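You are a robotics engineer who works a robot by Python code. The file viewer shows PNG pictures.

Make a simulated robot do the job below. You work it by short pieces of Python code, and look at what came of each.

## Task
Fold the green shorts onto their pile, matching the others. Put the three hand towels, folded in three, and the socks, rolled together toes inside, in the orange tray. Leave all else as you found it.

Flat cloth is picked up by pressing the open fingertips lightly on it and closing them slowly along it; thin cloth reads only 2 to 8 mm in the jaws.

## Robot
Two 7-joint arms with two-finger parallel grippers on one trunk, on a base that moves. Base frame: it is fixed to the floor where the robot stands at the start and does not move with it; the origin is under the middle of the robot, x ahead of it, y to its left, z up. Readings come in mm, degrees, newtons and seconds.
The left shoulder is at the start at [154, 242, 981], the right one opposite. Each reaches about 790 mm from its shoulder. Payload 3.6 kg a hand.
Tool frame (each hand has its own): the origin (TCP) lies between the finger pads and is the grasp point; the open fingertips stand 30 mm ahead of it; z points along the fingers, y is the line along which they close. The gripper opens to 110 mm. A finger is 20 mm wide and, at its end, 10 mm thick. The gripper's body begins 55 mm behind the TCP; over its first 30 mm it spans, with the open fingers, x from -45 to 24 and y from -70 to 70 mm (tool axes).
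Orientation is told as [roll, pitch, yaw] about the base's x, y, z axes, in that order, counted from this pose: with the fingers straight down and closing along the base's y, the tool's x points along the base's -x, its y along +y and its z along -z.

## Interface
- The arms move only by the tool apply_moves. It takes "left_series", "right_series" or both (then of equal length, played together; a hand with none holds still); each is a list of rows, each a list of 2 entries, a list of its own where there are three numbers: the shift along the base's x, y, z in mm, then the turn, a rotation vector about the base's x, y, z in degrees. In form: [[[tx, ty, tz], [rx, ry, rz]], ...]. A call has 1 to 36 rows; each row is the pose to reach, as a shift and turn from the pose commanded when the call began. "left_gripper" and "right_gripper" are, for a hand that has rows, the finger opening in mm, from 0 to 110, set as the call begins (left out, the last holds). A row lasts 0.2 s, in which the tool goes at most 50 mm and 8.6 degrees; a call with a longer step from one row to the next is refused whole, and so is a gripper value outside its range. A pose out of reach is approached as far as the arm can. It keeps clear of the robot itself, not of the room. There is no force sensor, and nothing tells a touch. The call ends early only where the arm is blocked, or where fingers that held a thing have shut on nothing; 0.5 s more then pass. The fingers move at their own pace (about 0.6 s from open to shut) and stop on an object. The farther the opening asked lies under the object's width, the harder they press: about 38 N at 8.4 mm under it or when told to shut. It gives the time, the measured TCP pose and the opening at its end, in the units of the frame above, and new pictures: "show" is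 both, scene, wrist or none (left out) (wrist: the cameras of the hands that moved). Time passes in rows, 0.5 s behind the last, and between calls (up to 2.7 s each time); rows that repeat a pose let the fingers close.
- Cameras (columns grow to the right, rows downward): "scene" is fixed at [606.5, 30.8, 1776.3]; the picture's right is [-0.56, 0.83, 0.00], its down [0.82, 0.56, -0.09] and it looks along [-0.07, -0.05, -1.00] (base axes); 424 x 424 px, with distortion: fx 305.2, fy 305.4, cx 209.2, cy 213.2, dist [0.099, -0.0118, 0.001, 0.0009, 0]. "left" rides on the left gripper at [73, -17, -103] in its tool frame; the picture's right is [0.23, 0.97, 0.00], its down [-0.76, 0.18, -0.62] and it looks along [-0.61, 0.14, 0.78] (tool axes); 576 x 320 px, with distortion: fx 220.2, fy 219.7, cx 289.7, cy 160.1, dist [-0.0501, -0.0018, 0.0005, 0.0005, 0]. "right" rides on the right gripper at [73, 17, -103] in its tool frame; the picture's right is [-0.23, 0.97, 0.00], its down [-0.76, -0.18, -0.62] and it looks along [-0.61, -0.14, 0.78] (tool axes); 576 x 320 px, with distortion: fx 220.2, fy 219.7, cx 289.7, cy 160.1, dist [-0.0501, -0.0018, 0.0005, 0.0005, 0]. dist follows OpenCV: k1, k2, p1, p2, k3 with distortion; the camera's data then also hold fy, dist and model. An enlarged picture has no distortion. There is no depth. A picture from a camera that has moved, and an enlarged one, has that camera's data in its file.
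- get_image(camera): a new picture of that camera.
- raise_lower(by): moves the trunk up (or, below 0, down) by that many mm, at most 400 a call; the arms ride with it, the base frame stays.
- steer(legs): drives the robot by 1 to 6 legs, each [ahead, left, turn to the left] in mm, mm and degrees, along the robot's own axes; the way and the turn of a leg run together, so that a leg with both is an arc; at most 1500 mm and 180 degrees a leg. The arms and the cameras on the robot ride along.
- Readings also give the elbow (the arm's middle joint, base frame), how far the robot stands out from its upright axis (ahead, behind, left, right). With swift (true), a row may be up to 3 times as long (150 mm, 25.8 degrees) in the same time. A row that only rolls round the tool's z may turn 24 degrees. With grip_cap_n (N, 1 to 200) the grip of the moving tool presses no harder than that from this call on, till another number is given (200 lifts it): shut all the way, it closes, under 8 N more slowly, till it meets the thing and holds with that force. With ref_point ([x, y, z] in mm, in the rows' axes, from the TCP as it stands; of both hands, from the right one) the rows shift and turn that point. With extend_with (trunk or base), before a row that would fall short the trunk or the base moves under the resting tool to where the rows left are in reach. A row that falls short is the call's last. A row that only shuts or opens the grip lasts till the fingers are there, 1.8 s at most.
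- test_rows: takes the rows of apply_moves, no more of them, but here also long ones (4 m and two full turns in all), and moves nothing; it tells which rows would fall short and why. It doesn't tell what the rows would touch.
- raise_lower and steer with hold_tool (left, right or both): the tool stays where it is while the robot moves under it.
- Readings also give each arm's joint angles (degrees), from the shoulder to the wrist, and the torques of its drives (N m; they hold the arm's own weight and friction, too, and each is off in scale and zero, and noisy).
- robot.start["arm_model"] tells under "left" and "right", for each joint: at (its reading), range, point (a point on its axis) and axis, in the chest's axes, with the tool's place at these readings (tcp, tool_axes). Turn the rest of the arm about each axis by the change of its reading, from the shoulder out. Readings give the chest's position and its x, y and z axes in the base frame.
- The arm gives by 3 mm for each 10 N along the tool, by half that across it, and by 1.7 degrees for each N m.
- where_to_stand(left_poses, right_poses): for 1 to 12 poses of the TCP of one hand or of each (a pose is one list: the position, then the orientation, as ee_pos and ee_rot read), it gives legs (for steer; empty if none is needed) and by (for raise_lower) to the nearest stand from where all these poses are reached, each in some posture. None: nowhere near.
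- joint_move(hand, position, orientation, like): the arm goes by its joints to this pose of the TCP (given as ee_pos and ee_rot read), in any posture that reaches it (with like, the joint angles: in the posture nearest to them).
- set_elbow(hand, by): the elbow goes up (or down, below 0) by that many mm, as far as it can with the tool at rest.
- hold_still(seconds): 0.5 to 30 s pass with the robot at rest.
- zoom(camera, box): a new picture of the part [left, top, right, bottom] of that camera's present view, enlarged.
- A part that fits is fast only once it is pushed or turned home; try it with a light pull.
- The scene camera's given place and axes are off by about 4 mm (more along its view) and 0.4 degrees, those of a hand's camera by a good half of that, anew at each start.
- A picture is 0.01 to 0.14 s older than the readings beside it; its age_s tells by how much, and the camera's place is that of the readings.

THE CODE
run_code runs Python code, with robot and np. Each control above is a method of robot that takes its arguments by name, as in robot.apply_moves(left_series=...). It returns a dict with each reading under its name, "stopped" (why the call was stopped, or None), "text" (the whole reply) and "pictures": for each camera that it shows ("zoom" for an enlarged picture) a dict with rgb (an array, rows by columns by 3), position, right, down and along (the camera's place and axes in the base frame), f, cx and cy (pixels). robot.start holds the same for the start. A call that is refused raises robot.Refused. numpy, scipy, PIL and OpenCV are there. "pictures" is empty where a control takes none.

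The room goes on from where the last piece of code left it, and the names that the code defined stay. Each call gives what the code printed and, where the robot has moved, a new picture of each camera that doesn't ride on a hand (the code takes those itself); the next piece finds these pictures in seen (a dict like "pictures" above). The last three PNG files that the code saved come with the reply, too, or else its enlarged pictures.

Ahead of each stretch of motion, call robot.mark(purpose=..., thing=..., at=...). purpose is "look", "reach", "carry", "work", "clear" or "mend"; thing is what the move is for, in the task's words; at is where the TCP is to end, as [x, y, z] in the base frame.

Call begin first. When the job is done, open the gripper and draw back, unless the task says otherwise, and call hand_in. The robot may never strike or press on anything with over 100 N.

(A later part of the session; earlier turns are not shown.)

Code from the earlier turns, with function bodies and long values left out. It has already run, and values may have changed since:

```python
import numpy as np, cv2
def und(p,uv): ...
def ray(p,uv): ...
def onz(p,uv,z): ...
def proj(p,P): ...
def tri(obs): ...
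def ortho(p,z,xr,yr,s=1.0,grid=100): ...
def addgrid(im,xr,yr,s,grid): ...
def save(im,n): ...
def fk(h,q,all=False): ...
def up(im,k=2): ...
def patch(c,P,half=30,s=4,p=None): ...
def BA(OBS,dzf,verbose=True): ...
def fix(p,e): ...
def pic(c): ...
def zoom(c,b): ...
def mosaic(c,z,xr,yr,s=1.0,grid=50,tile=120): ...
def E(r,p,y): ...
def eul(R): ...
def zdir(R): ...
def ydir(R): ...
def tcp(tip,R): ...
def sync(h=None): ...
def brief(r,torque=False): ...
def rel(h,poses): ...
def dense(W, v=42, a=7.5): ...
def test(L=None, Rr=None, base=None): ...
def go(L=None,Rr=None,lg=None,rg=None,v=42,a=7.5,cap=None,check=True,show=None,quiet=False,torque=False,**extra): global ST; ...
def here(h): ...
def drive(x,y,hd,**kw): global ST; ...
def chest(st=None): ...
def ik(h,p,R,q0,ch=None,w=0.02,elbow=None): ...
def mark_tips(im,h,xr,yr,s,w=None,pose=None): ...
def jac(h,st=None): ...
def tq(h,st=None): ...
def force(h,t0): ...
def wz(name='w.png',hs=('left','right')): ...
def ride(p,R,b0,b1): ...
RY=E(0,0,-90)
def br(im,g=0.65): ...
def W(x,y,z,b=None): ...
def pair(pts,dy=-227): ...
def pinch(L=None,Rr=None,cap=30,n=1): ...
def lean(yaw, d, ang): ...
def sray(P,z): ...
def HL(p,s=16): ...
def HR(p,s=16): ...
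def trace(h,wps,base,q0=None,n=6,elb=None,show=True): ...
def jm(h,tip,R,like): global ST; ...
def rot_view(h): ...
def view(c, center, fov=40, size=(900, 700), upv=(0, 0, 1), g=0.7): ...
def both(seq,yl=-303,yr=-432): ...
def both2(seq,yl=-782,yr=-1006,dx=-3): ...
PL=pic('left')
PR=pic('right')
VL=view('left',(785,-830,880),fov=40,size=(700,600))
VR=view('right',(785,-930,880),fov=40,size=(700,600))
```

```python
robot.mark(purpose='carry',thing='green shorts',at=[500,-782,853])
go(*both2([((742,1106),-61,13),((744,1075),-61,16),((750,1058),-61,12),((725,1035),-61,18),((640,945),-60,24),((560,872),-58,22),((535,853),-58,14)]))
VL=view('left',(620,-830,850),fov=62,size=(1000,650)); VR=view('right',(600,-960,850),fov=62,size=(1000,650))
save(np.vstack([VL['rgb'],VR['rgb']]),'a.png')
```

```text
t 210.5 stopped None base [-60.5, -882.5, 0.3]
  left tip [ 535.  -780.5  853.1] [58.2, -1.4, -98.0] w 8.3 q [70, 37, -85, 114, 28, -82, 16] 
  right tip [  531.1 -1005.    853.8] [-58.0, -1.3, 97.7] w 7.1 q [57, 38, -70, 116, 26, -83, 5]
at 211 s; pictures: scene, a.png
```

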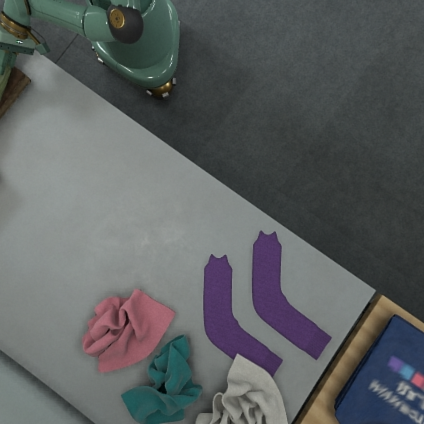

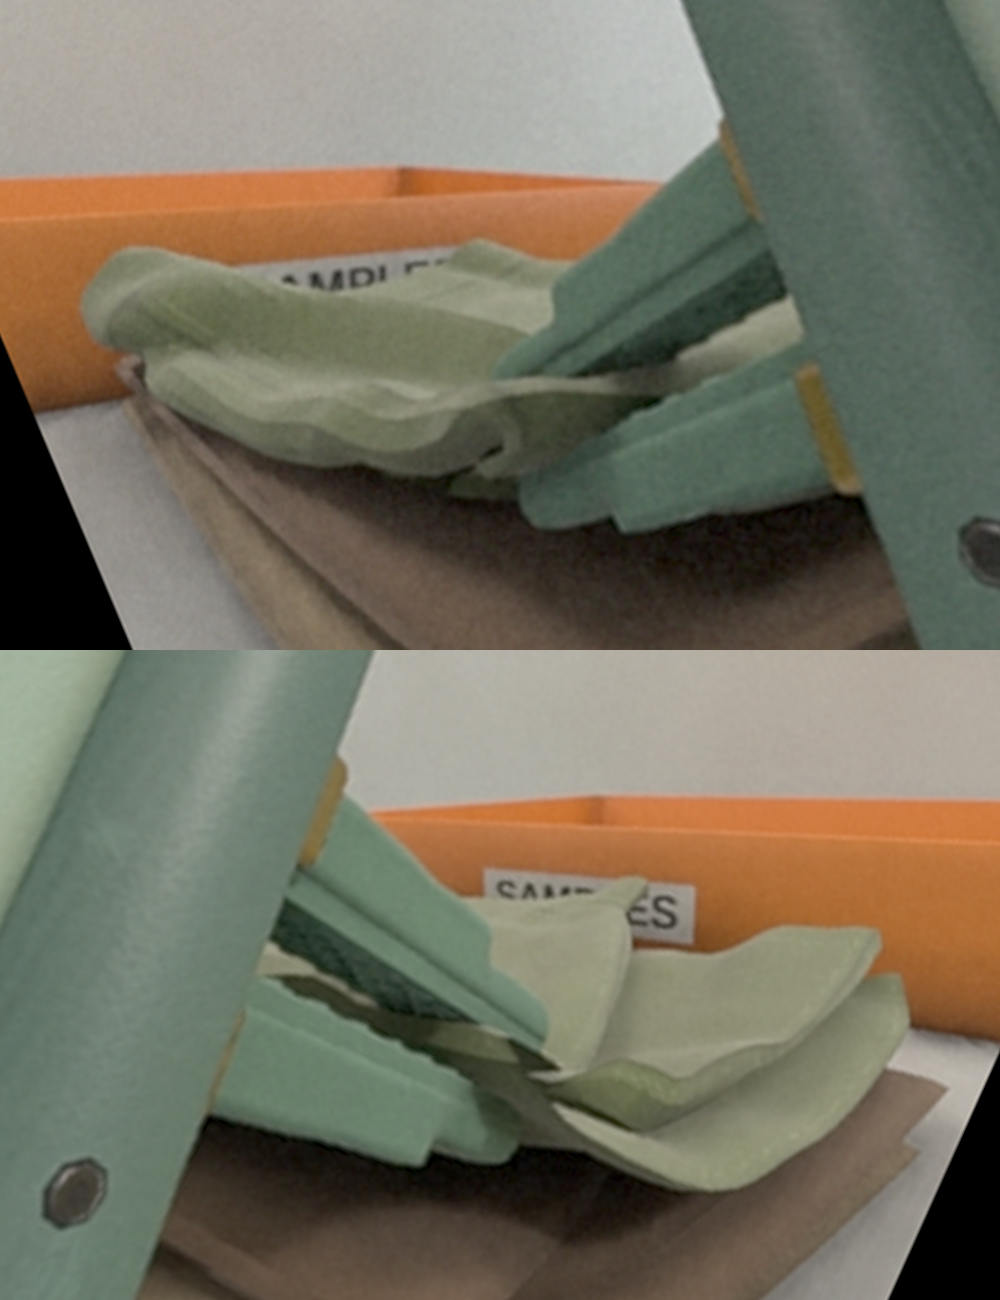

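```python
go(*both2([((522,843),-62,10)],yl=-779,yr=-1003))
robot.mark(purpose='clear',thing='green shorts',at=[440,-780,1000])
go(*both2([((521,846),-62,3),((505,850),-62,10),((470,860),-62,16),((450,900),-55,30),((470,985),-25,36)],yl=-779,yr=-1003),lg=30,rg=30)
PL=pic('left'); PR=pic('right')
save(np.hstack([mosaic('left',832,(440,820),(-1100,-700),1.7,20,tile=200),mosaic('right',832,(440,820),(-1100,-700),1.7,20,tile=200)]),'a.png')
save(np.hstack([view('left',(620,-900,825),fov=66,size=(700,600),g=0.8)['rgb'],view('right',(620,-890,825),fov=66,size=(700,600),g=0.8)['rgb']]),'b.png')
```

```text
t 211.3 stopped None base [-60.5, -882.5, 0.3]
  left tip [ 522.3 -777.1  844.1] [62.2, -1.1, -98.1] w 8.3 q [66, 38, -86, 116, 19, -82, 19] 
  right tip [  519.1 -1001.8   843.8] [-62.0, -0.7, 97.8] w 7.1 q [53, 38, -72, 117, 17, -82, 8] 
t 214.7 stopped None base [-60.6, -882.5, 0.3]
  left tip [ 470.1 -776.9  985.1] [25.4, -5.6, -95.7] w 30.2 q [89, 35, -66, 116, 105, -118, 19] 
  right tip [  467.  -1001.6   985.5] [-25.5, -5.2, 95.8] w 30.2 q [79, 32, -54, 118, 108, -132, 24]
at 215 s; pictures: scene, a.png, b.png
```

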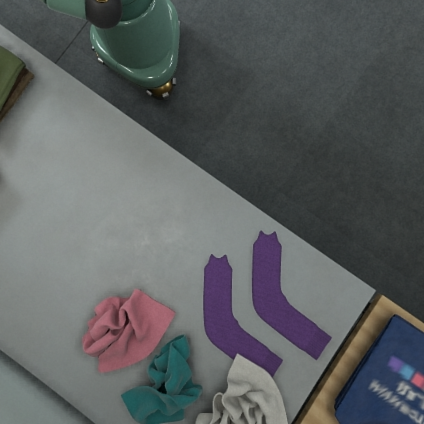

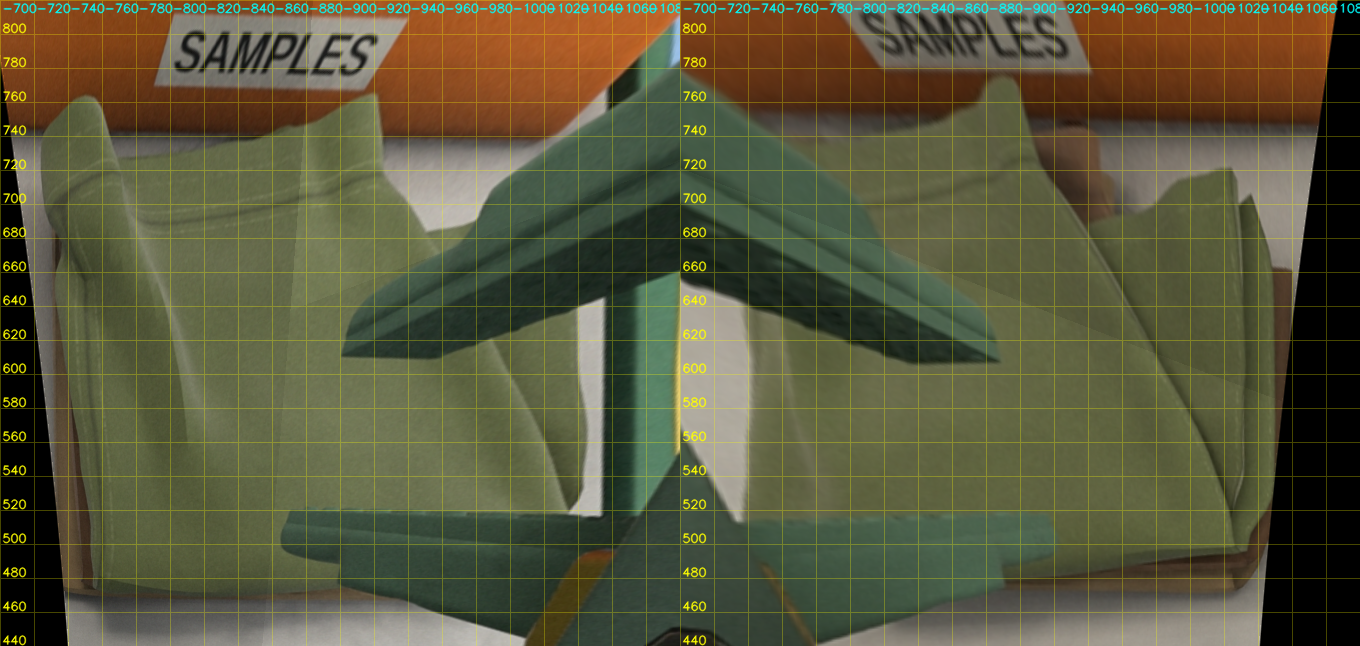

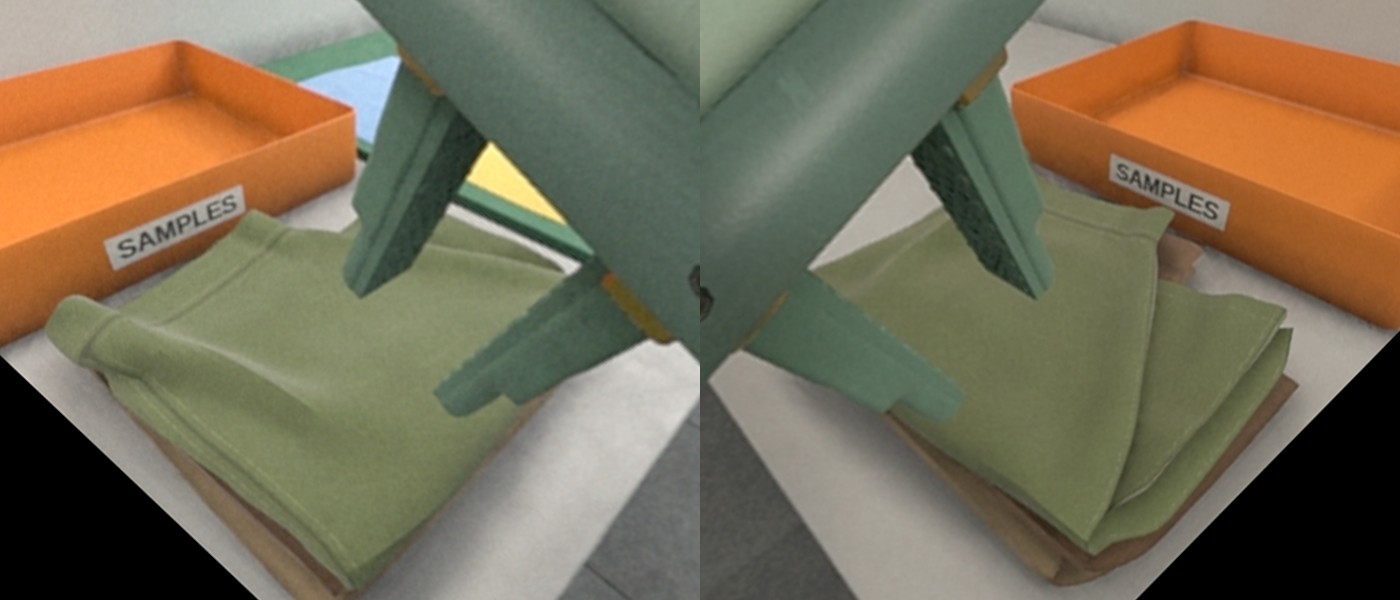

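```python
VL=view('left',(620,-900,825),fov=66,size=(700,600)); VR=view('right',(620,-890,825),fov=66,size=(700,600))
for zz in(868,874,880): print(zz,onz(VL,[(352,107),(180,41)],zz).round().tolist(),onz(VR,[(313,88),(492,20)],zz).round().tolist())
print('floor corners',onz(VL,[(190,92),(352,180)],799).round().tolist(),onz(VR,[(488,74),(690,330)],799).round().tolist())
save(mosaic('scene',810,(780,1200),(-200,560),1.8,50,tile=100),'b.png')
```

```text
868 [[802.0, -1085.0, 868.0], [1133.0, -1082.0, 868.0]] [[814.0, -654.0, 868.0], [1181.0, -655.0, 868.0]]
874 [[791.0, -1074.0, 874.0], [1113.0, -1071.0, 874.0]] [[803.0, -665.0, 874.0], [1160.0, -667.0, 874.0]]
880 [[780.0, -1063.0, 880.0], [1093.0, -1060.0, 880.0]] [[792.0, -677.0, 880.0], [1139.0, -678.0, 880.0]]
floor corners [[1131.0, -1081.0, 799.0], [780.0, -1063.0, 799.0]] [[1163.0, -673.0, 799.0], [793.0, -1084.0, 799.0]]
at 215 s; pictures: b.png
```

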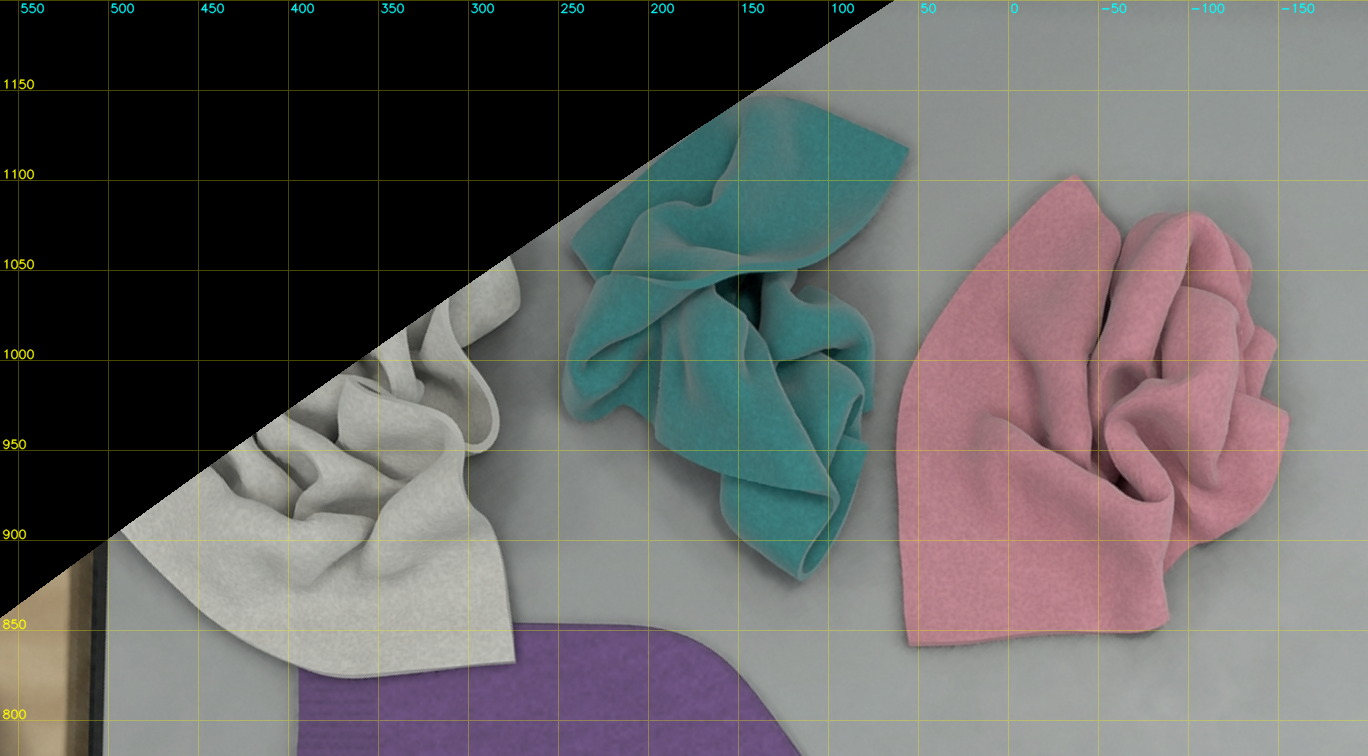

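```python
robot.mark(purpose='reach',thing='pink hand towel',at=[860,28,828])
drive(226,50,0)
RT=lean(2,182,14)
go([((700,330,990),E(0,-12,0)*RY)],[((820,10,900),lean(25,190,16)),((860,27,838),RT)],lg=44,rg=44)
b=mark_tips(mosaic('right',800,(800,940),(-50,90),4,20,tile=200),'right',(800,940),(-50,90),4)
save(b,'a.png')
save(up(pic('left')['rgb']),'left.png')
```

```text
t 219.9 stopped None base [226.9, 24.7, 0.8]
  left tip [755.5 135.2 985. ] [25.5, -5.6, -95.4] w 30.2 q [89, 35, -67, 116, 105, -118, 19] 
  right tip [754.1 -89.4 985.4] [-25.6, -5.2, 96.1] w 30.2 q [79, 32, -54, 118, 108, -132, 23] 
t 223.2 stopped None base [226.9, 24.7, 0.8]
  left tip [699.8 329.5 990. ] [11.9, -0.2, -90.0] w 44.2 q [92, 64, -65, 120, 128, -123, 5] 
  right tip [859.  27. 838.] [-0.1, -13.7, 2.1] w 44.2 q [79, 0, -65, 59, 82, -108, 84]
at 223 s; pictures: scene, a.png, left.png
```

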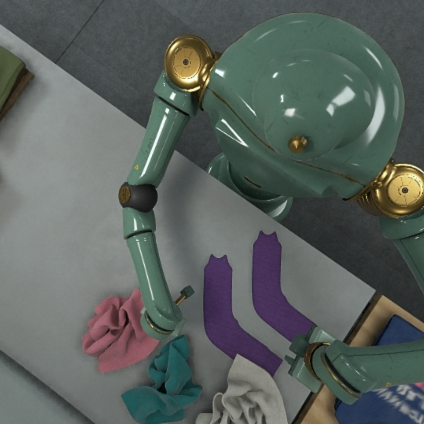

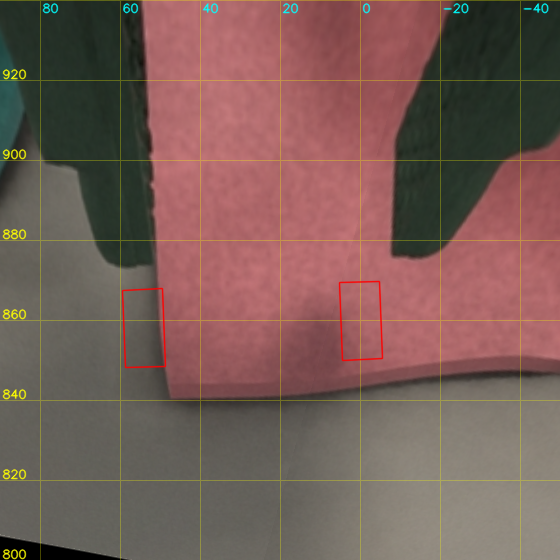

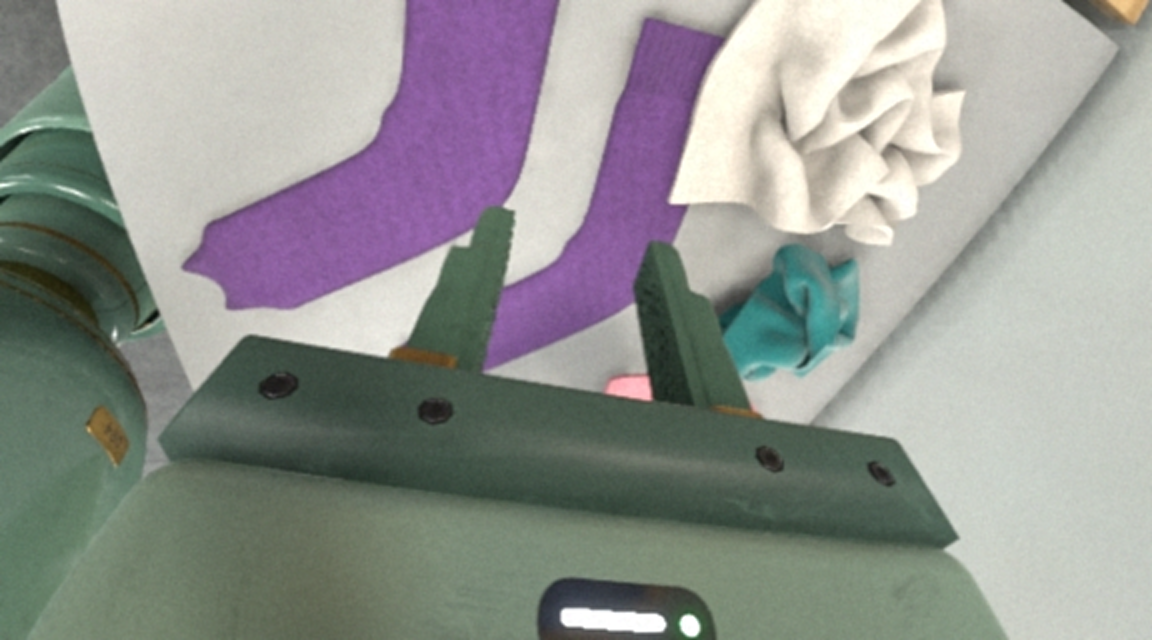

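```python
pr_=((863,16,797.5),RT)
go(None,[((863,16,812),RT),pr_+(8,)])
robot.mark(purpose='carry',thing='pink hand towel',at=[600,-400,850])
pinch(None,pr_)
wz(hs=('right',))
```

```text
t 224.1 stopped None base [226.9, 24.7, 0.8]
  left tip [699.1 329.6 990.2] [11.9, -0.2, -90.0] w 44.2 q [92, 64, -65, 120, 128, -123, 5] 
  right tip [862.5  16.  800.2] [-0.2, -14.0, 2.3] w 44.2 q [76, 0, -66, 56, 77, -102, 79] 
t 227.1 stopped None base [226.9, 24.7, 0.8]
  left tip [699.3 329.5 990.1] [11.9, -0.2, -90.0] w 44.2 q [92, 64, -65, 120, 128, -123, 5] 
  right tip [862.2  16.2 800.3] [0.0, -14.5, 2.0] w 7.6 q [75, 1, -66, 58, 76, -102, 80] 
t 227.5 stopped None base [226.9, 24.7, 0.8]
  left tip [699.1 329.7 990.2] [11.9, -0.2, -90.0] w 44.2 q [92, 64, -65, 120, 128, -123, 5] 
  right tip [862.2  16.2 800.5] [-0.3, -14.2, 2.2] w 4.8 q [76, 1, -66, 57, 77, -102, 80]
at 227 s; pictures: scene, w.png
```

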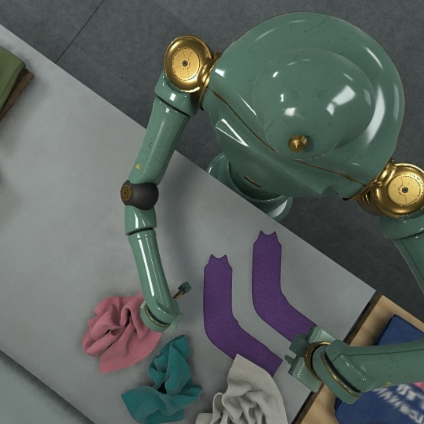

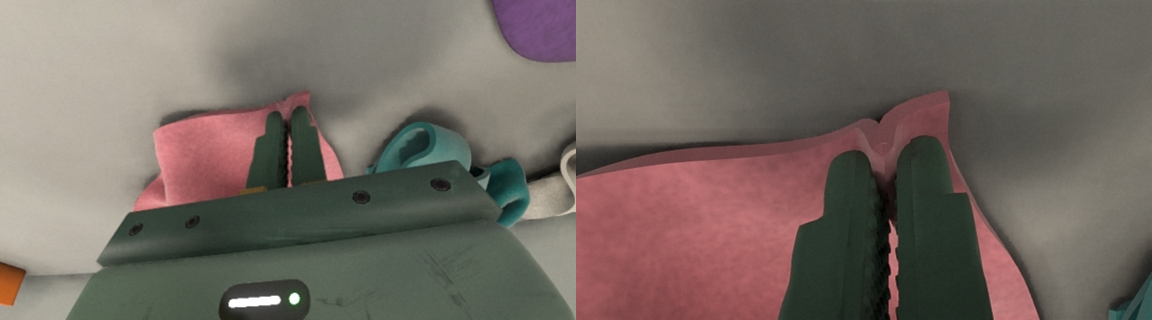

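```python
go([((640,330,1000),E(0,-10,0)*RY)],[((850,5,822),lean(6,182,13),20),((740,-85,835),lean(35,182,7),32),((625,-220,835),E(0,0,68),32)])
drive(165,-215,0)
save(mosaic('scene',803,(420,1100),(-650,200),1.4,50,tile=130),'b.png')
```

```text
t 230.6 stopped None base [226.9, 24.7, 0.8]
  left tip [640.  329.9 999.4] [9.9, 0.1, -90.0] w 44.2 q [95, 71, -66, 130, 136, -125, 12] 
  right tip [ 624.8 -219.7  835.1] [0.1, -0.1, 67.7] w 4.1 q [60, 57, -58, 128, 113, -123, 38] 
t 233.2 stopped None base [166.1, -211.1, -0.0]
  left tip [582.3  86.7 999.7] [9.9, 0.1, -90.9] w 44.2 q [96, 71, -66, 130, 136, -125, 12] 
  right tip [ 558.6 -463.2  835.2] [0.1, -0.1, 67.2] w 4.1 q [59, 57, -58, 128, 113, -123, 38]
at 233 s; pictures: scene, b.png
```

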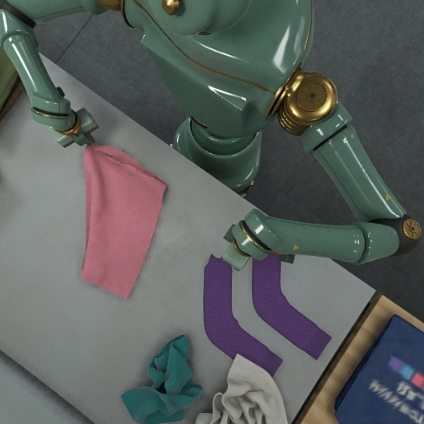

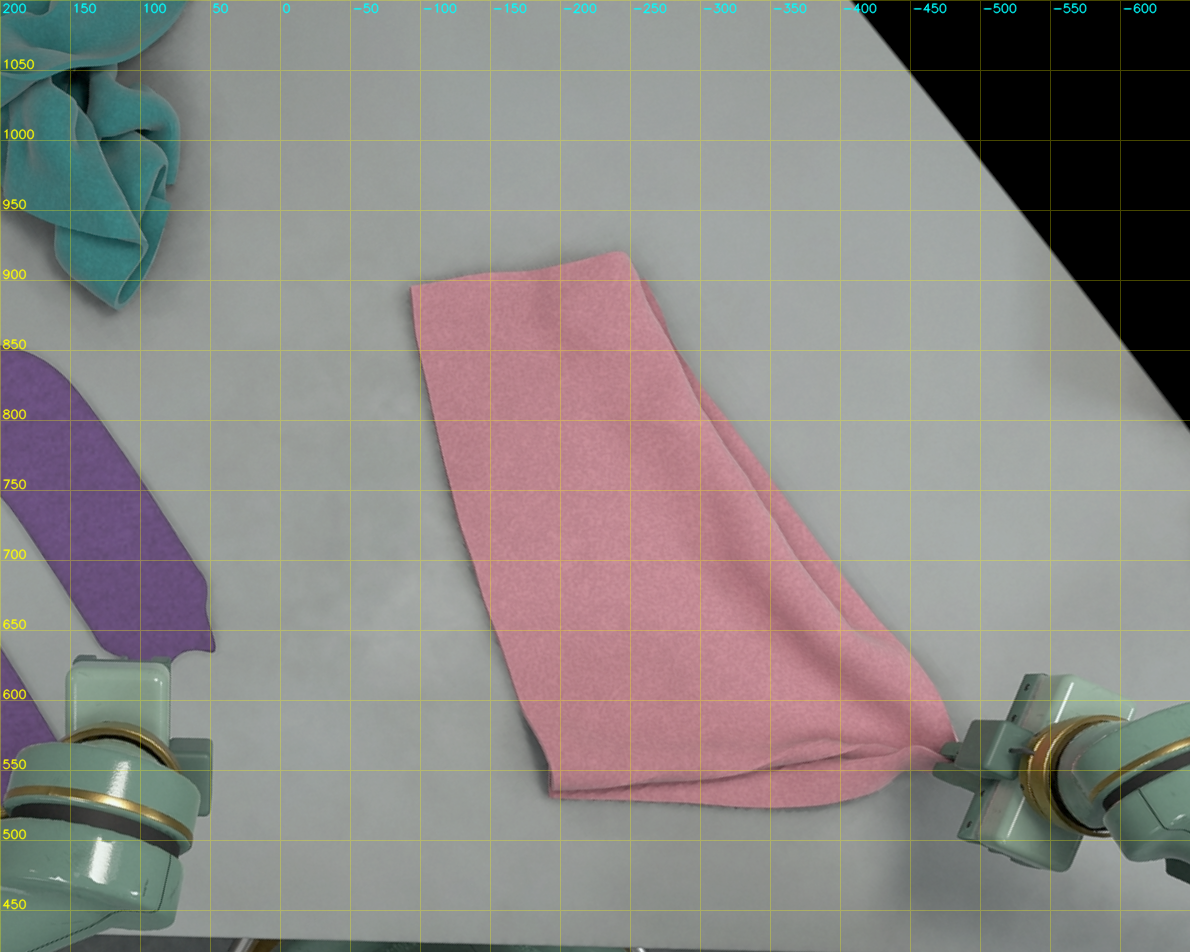

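```python
save(mosaic('scene',803,(480,640),(-500,-140),3.8,20,tile=64),'b.png')
save(view('left',(560,-220,800),fov=30,size=(900,600))['rgb'],'a.png')
save(view('right',(560,-300,805),fov=70,size=(900,600))['rgb'],'c.png')
```

```text
at 233 s; pictures: b.png, a.png, c.png
```

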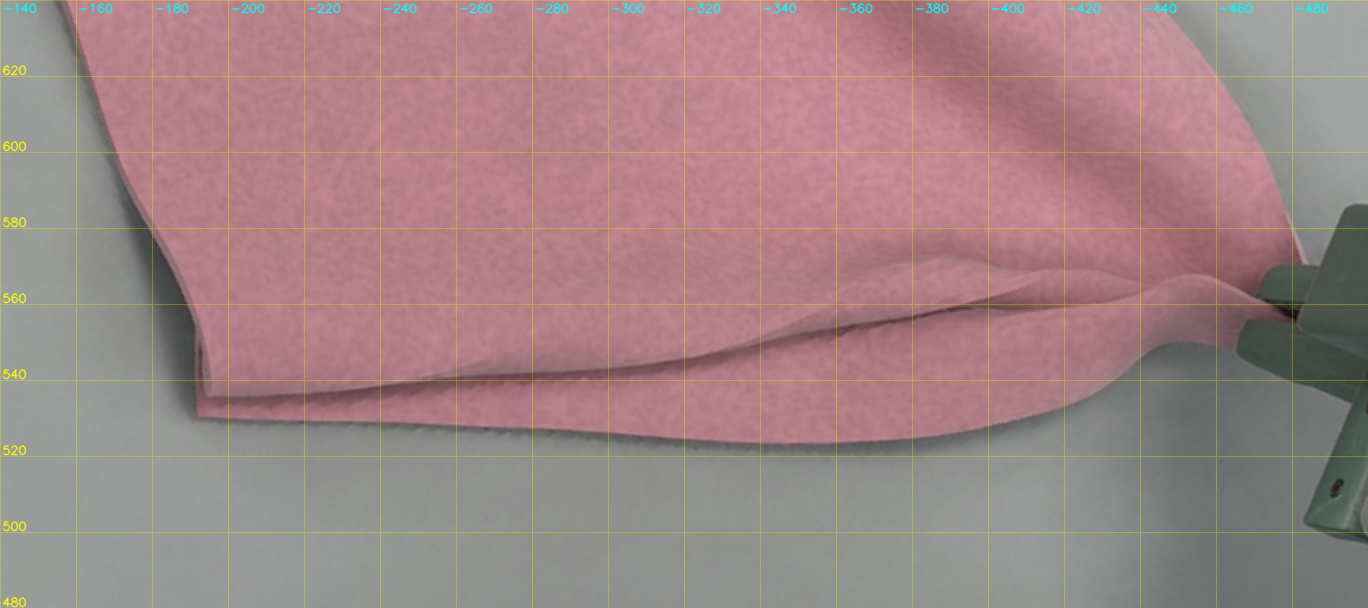

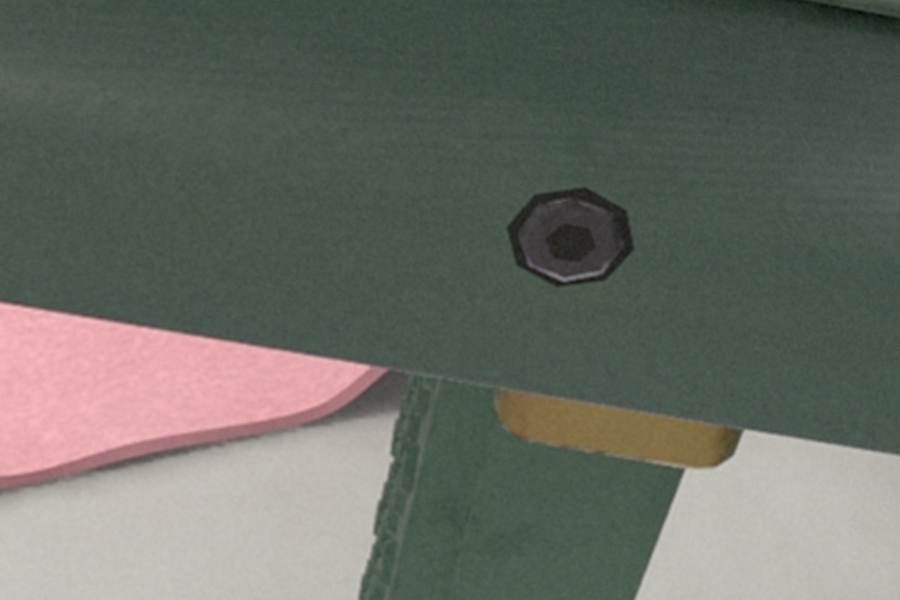

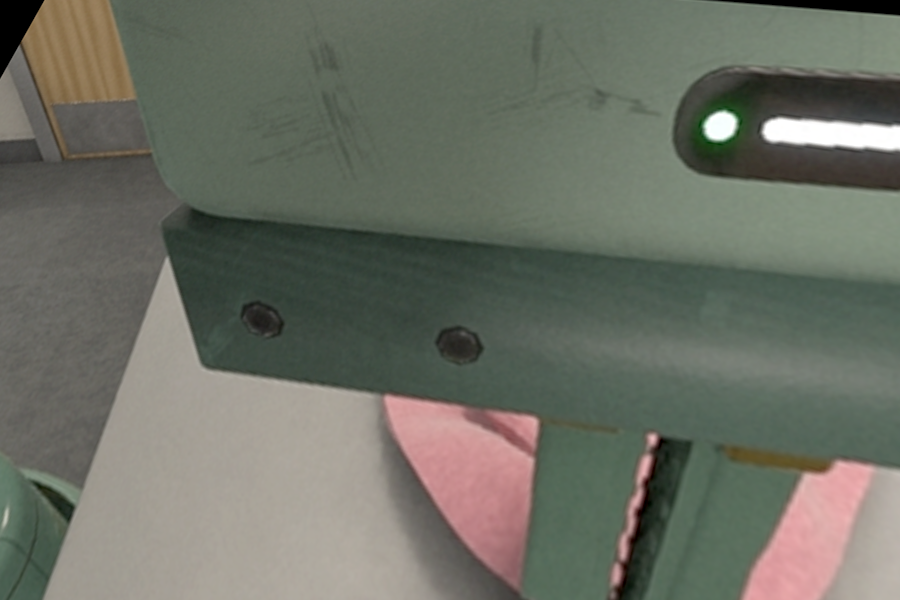

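```python
robot.mark(purpose='carry',thing='pink hand towel',at=[735,-350,1385])
def FR(p,yaw=0): return E(0,0,yaw)*E(0,p,0)*E(0,0,90)     # right hand, jaws flat to a hanging sheet
def FL(p,yaw=0): return E(0,0,yaw)*E(0,p,0)*E(0,0,-90)
def SL(az,p): return E(0,0,az)*E(0,p,0)                     # left hand pointing to compass az, jaws closing level, camera below
Lw=[((610,60,1020),E(0,0,-90)*E(0,-15,0)),((660,-20,1050),SL(-80,-40)),((690,-90,1070),SL(-72,-62))]
Rw=[((620,-420,980),FR(-18,-10)),((700,-375,1180),FR(-42)),((760,-350,1370),FR(-60))]
print(test(Lw,Rw))
go(Lw,Rw,lg=70)
```

```text
every row is in reach
t 237.1 stopped None base [166.1, -211.1, -0.0]
  left tip [ 690.   -90.2 1069.8] [-0.3, -62.1, -71.6] w 70.1 q [73, 57, -46, 113, 125, -66, -8] 
  right tip [ 759.7 -349.9 1369.7] [-59.6, -0.1, 90.1] w 4.1 q [124, 20, -51, 85, 104, -137, 9]
at 237 s; pictures: scene
```

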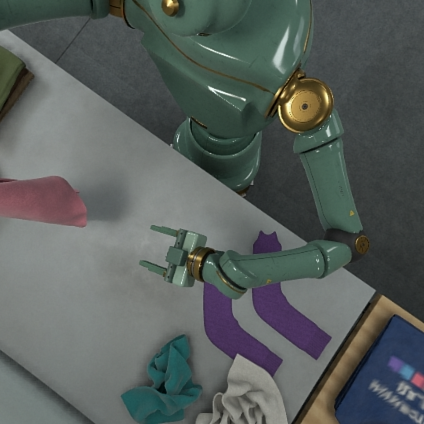

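```python
VS=view('scene',(770,-340,1100),fov=30,size=(700,800),upv=(1,0,0),g=0.6); VL=view('left',(770,-340,1020),fov=60,size=(700,800))
save(np.hstack([VS['rgb'],VL['rgb']]),'a.png')
```

```text
at 239 s; pictures: a.png
```

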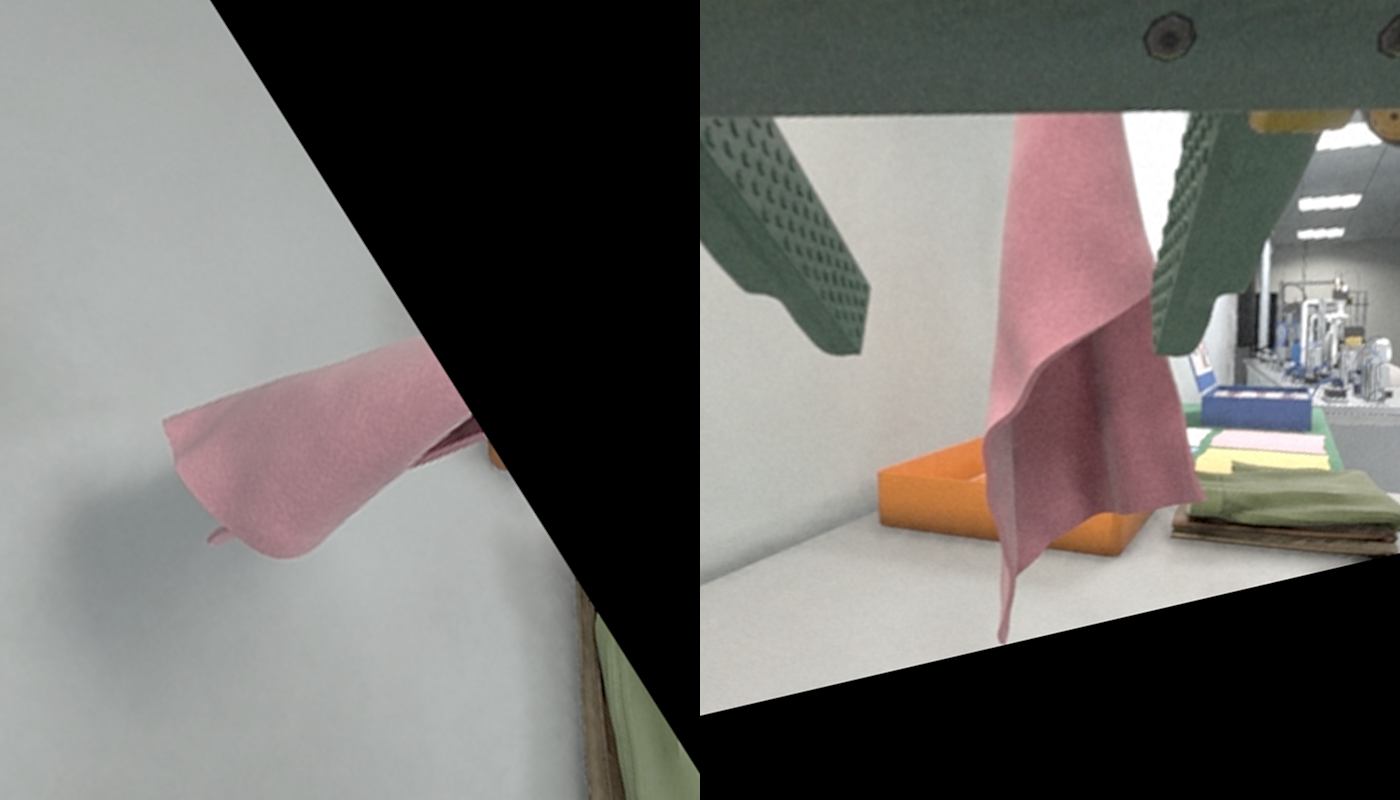

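```python
VS=view('scene',(750,-370,1120),fov=16,size=(700,800),upv=(1,0,0),g=0.6); VR=view('right',(750,-350,1080),fov=45,size=(700,800),upv=(1,0,0))
save(np.hstack([VS['rgb'],VR['rgb']]),'a.png')
save(up(br(pic('right')['rgb'])),'b.png')
```

```text
at 243 s; pictures: a.png, b.png
```

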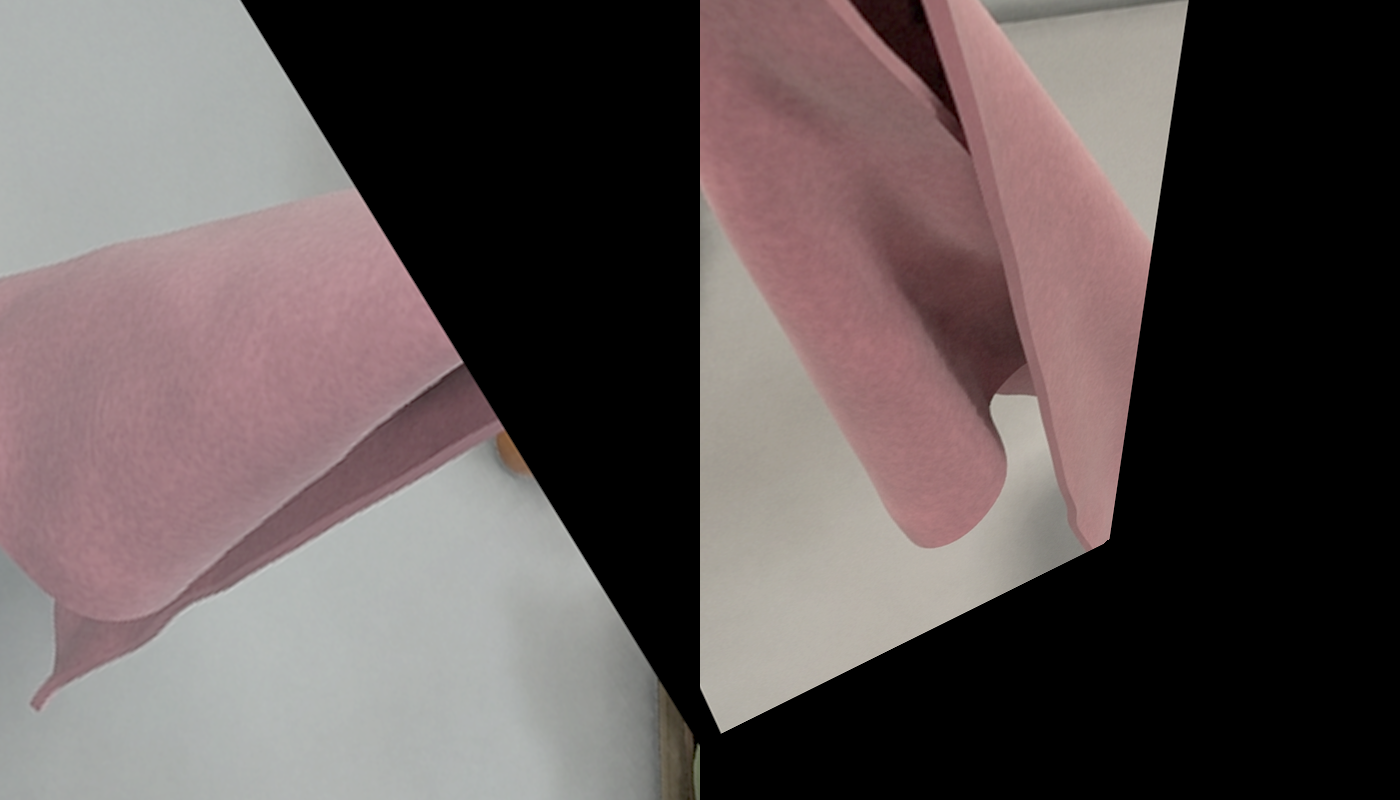

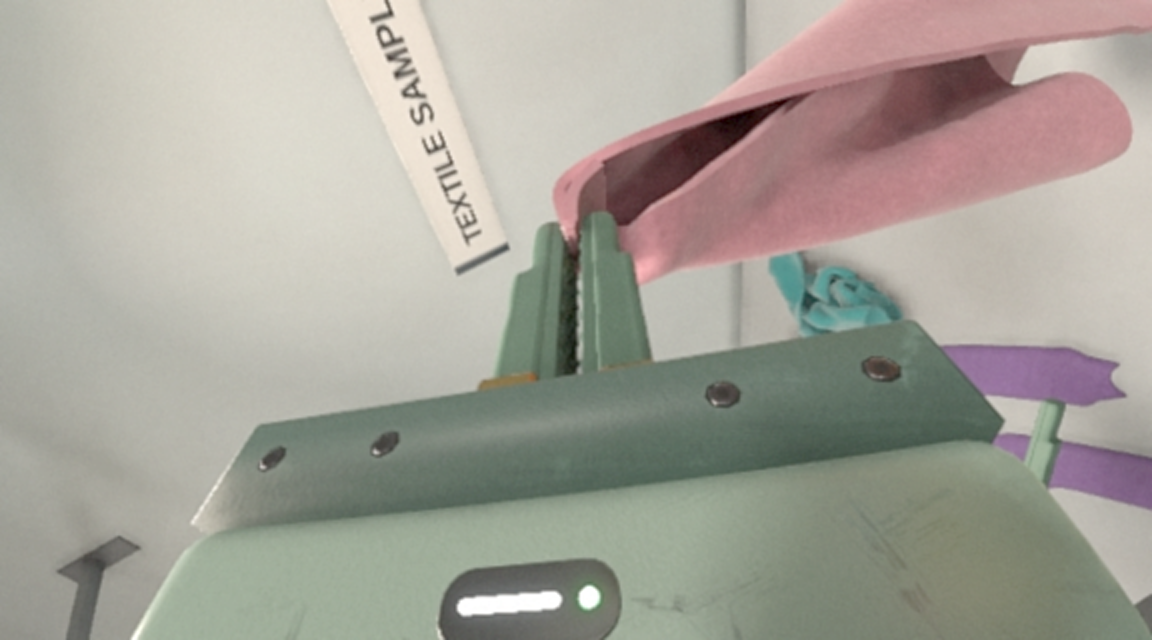

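```python
robot.mark(purpose='work',thing='pink hand towel',at=[690,-650,860])
Lw=[((650,130,1050),E(0,0,-110)*E(0,-20,0)),((650,180,1020),E(0,0,-140)),((660,180,1000),E(0,0,-170)),((660,180,1000),E(0,0,-170))]
Rw=[((750,-150,1372),FR(-60)),((745,-175,1335),FR(-56),25),((720,-410,1095),FR(-35)),((690,-655,835),FR(-5))]
go(Lw,Rw,lg=44,v=40)
save(mosaic('scene',803,(420,1000),(-700,100),1.6,50,tile=130),'b.png')
```

```text
t 249.9 stopped None base [166.1, -211.1, -0.0]
  left tip [ 660.3  179.6 1000.2] [0.0, 0.0, -169.9] w 44.2 q [92, 65, -62, 98, 144, -142, -83] 
  right tip [ 690.5 -654.5  834.9] [-5.4, -0.1, 90.2] w 3.9 q [55, 60, -39, 89, 104, -113, -35]
at 250 s; pictures: scene, b.png
```

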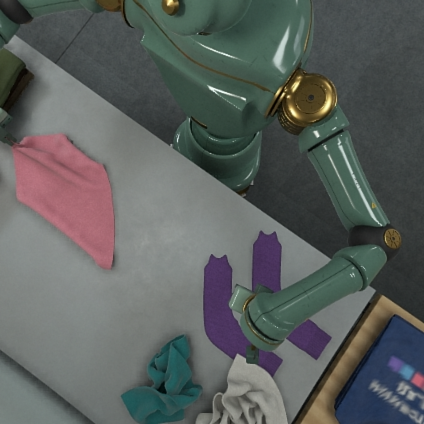

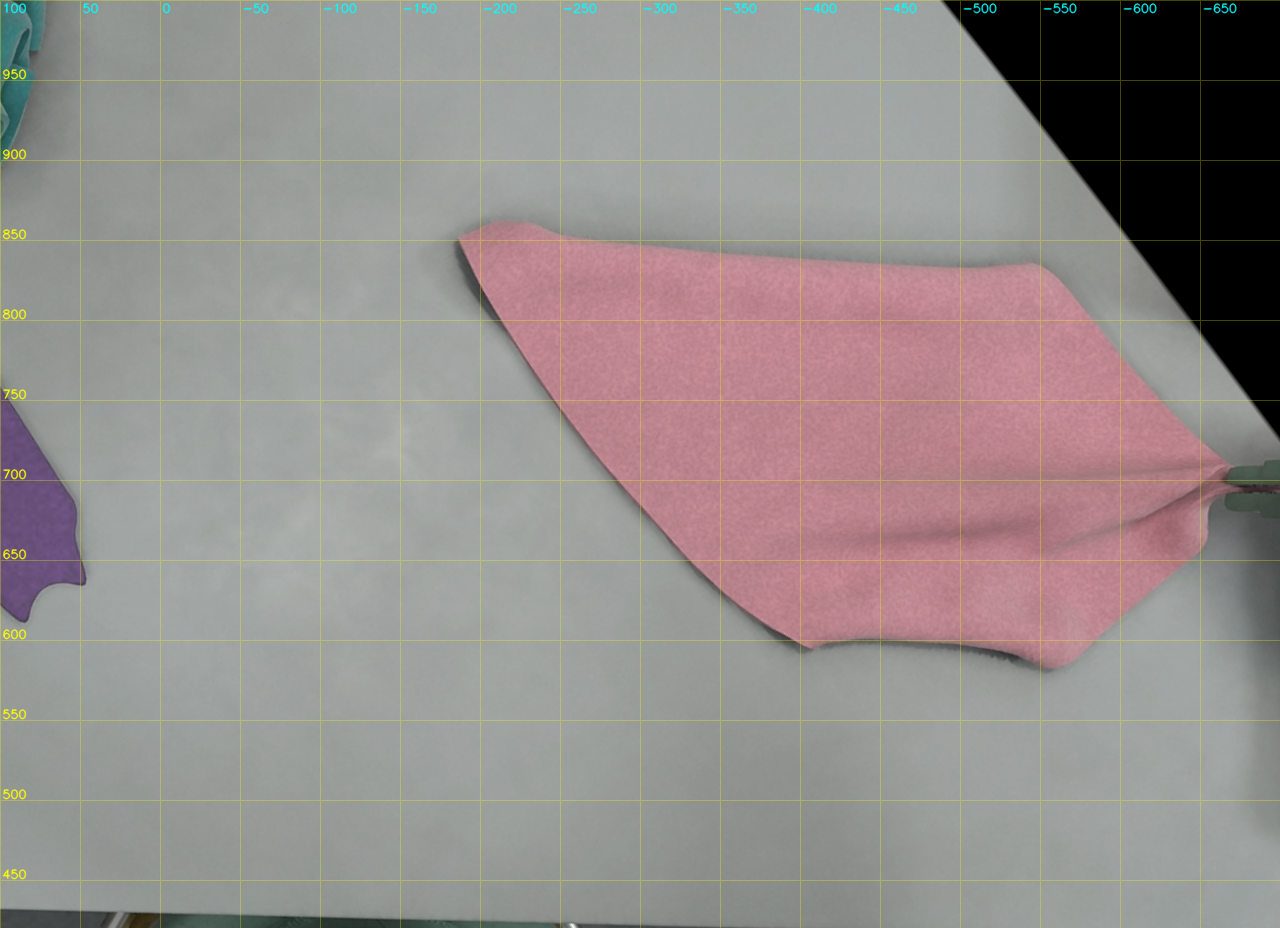

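```python
robot.mark(purpose='work',thing='pink hand towel',at=[638,-386,830])
RU=E(0,0,-139)
print(test([((638,-386,800),RU),((590,-375,930),RU),((690,-365,812),RU),((590,-400,800),RY)],[here('right'),((640,-635,930),FR(-5)),((735,-622,815),FR(-5)),((735,-622,815),FR(-5))]))
pl_=((638,-386,798.5),RU)
go([((640,-300,900),RU),((638,-386,825),RU),pl_+(10,)])
pinch(pl_,None)
go([((625,-383,860),RU,25),((590,-375,935),RU)],[((675,-650,870),FR(-5),25),((640,-635,935),FR(-5))],v=30)
VS=view('scene',(600,-470,880),fov=22,size=(700,600),upv=(1,0,0),g=0.6); VL=view('left',(590,-450,860),fov=60,size=(700,600))
save(np.hstack([VS['rgb'],VL['rgb']]),'a.png')
```

```text
left hand would fall short: row 3, 4 (row 3: joint 2 at its end (1 is at the shoulder); short by 12.0 mm and 0.0 degrees; another posture of the arm reaches the last pose; with extend_with the robot looks for a place from which the rows are in reach)
t 253.9 stopped None base [166.1, -211.1, -0.0]
  left tip [ 637.6 -387.   800.2] [0.3, 0.1, -139.1] w 44.2 q [83, -23, -87, 47, 103, -104, -36] 
  right tip [ 690.  -654.7  835.5] [-5.4, -0.2, 90.2] w 3.9 q [55, 60, -39, 89, 104, -113, -35] 
t 256.6 stopped None base [166.1, -211.1, -0.0]
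  left tip [ 637.8 -386.7  799.7] [-0.1, -0.1, -139.1] w 5.7 q [83, -24, -86, 46, 103, -104, -36] 
  right tip [ 690.  -654.8  835.4] [-5.4, -0.2, 90.2] w 3.9 q [55, 60, -39, 89, 104, -113, -35] 
t 256.9 stopped None base [166.1, -211.1, -0.0]
  left tip [ 637.9 -386.6  799.6] [0.0, -0.1, -139.1] w 4.5 q [83, -24, -86, 46, 103, -104, -36] 
  right tip [ 690.1 -654.7  835.3] [-5.4, -0.2, 90.2] w 4.1 q [55, 60, -39, 89, 104, -113, -35] 
t 258.6 stopped None base [166.1, -211.1, -0.0]
  left tip [ 590.  -375.   934.9] [0.0, -0.1, -138.9] w 4.5 q [99, -16, -84, 71, 125, -118, -12] 
  right tip [ 639.9 -634.5  935.1] [-5.3, -0.1, 90.0] w 3.9 q [65, 71, -42, 106, 124, -125, -17]
at 259 s; pictures: scene, a.png
```

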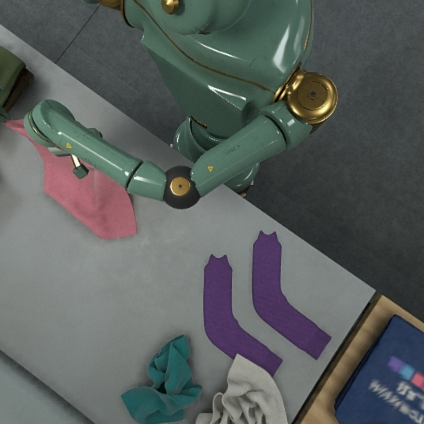

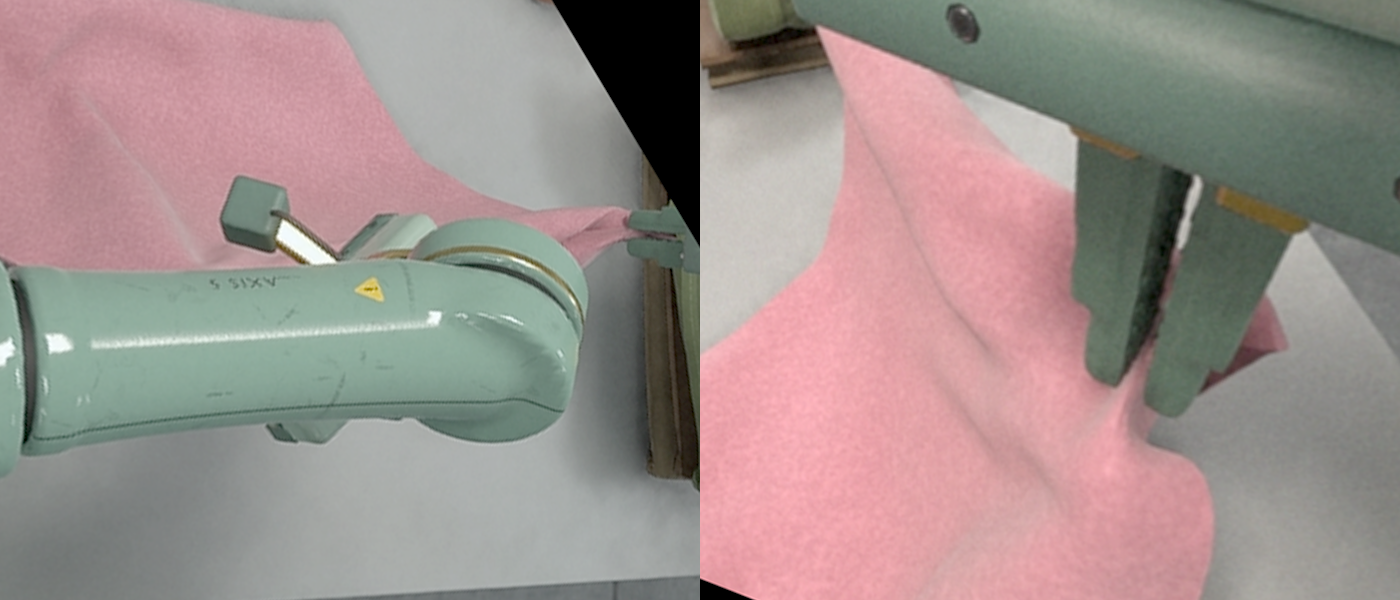

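```python
save(view('right',(590,-480,860),fov=55,size=(900,700))['rgb'],'a.png')
```

```text
at 262 s; pictures: a.png
```

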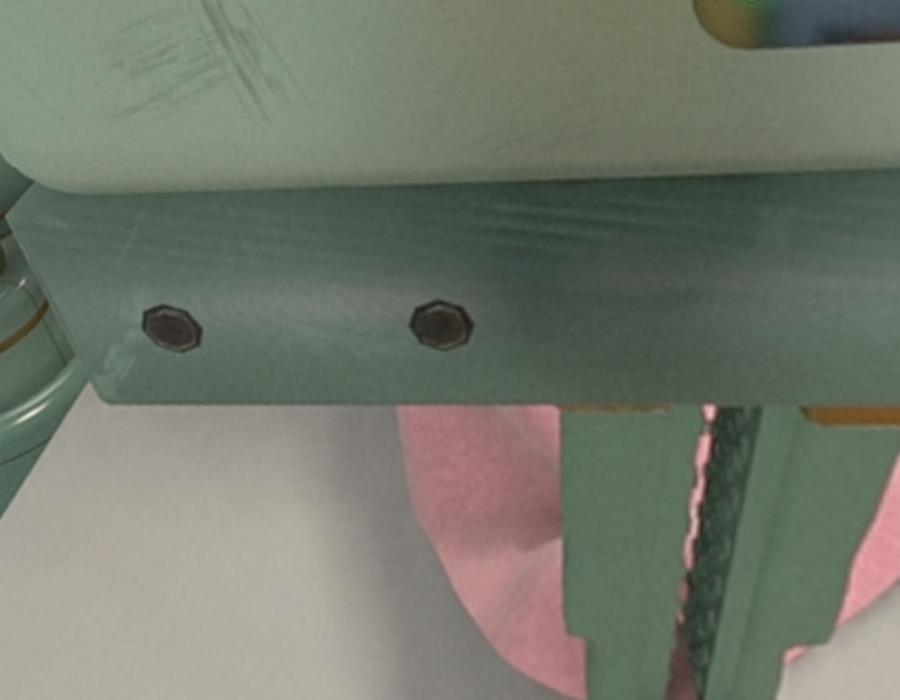

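```python
go([((575,-362,972),RU),((610,-350,925),RU,28),((700,-325,815),RU,28)],[((625,-622,972),FR(-5)),((655,-610,925),FR(-5),28),((740,-588,822),FR(-5),28)],v=30,quiet=True)
go([((700,-325,822),RU,7),((670,-290,900),E(0,0,-128)),((640,-220,960),E(0,0,-118))],lg=44)
save(mosaic('scene',803,(420,1000),(-700,0),1.6,50,tile=130),'b.png')
save(view('left',(620,-400,800),fov=60,size=(900,600))['rgb'],'a.png')
```

```text
t 266.5 stopped None base [166.1, -211.1, -0.0]
  left tip [ 639.6 -221.1  959.9] [0.2, 0.1, -118.2] w 44.5 q [103, 11, -84, 92, 132, -119, 4] 
  right tip [ 740.  -587.5  822. ] [-5.2, 0.1, 90.1] w 4.1 q [61, 46, -43, 81, 98, -118, -30]
at 266 s; pictures: scene, b.png, a.png
```

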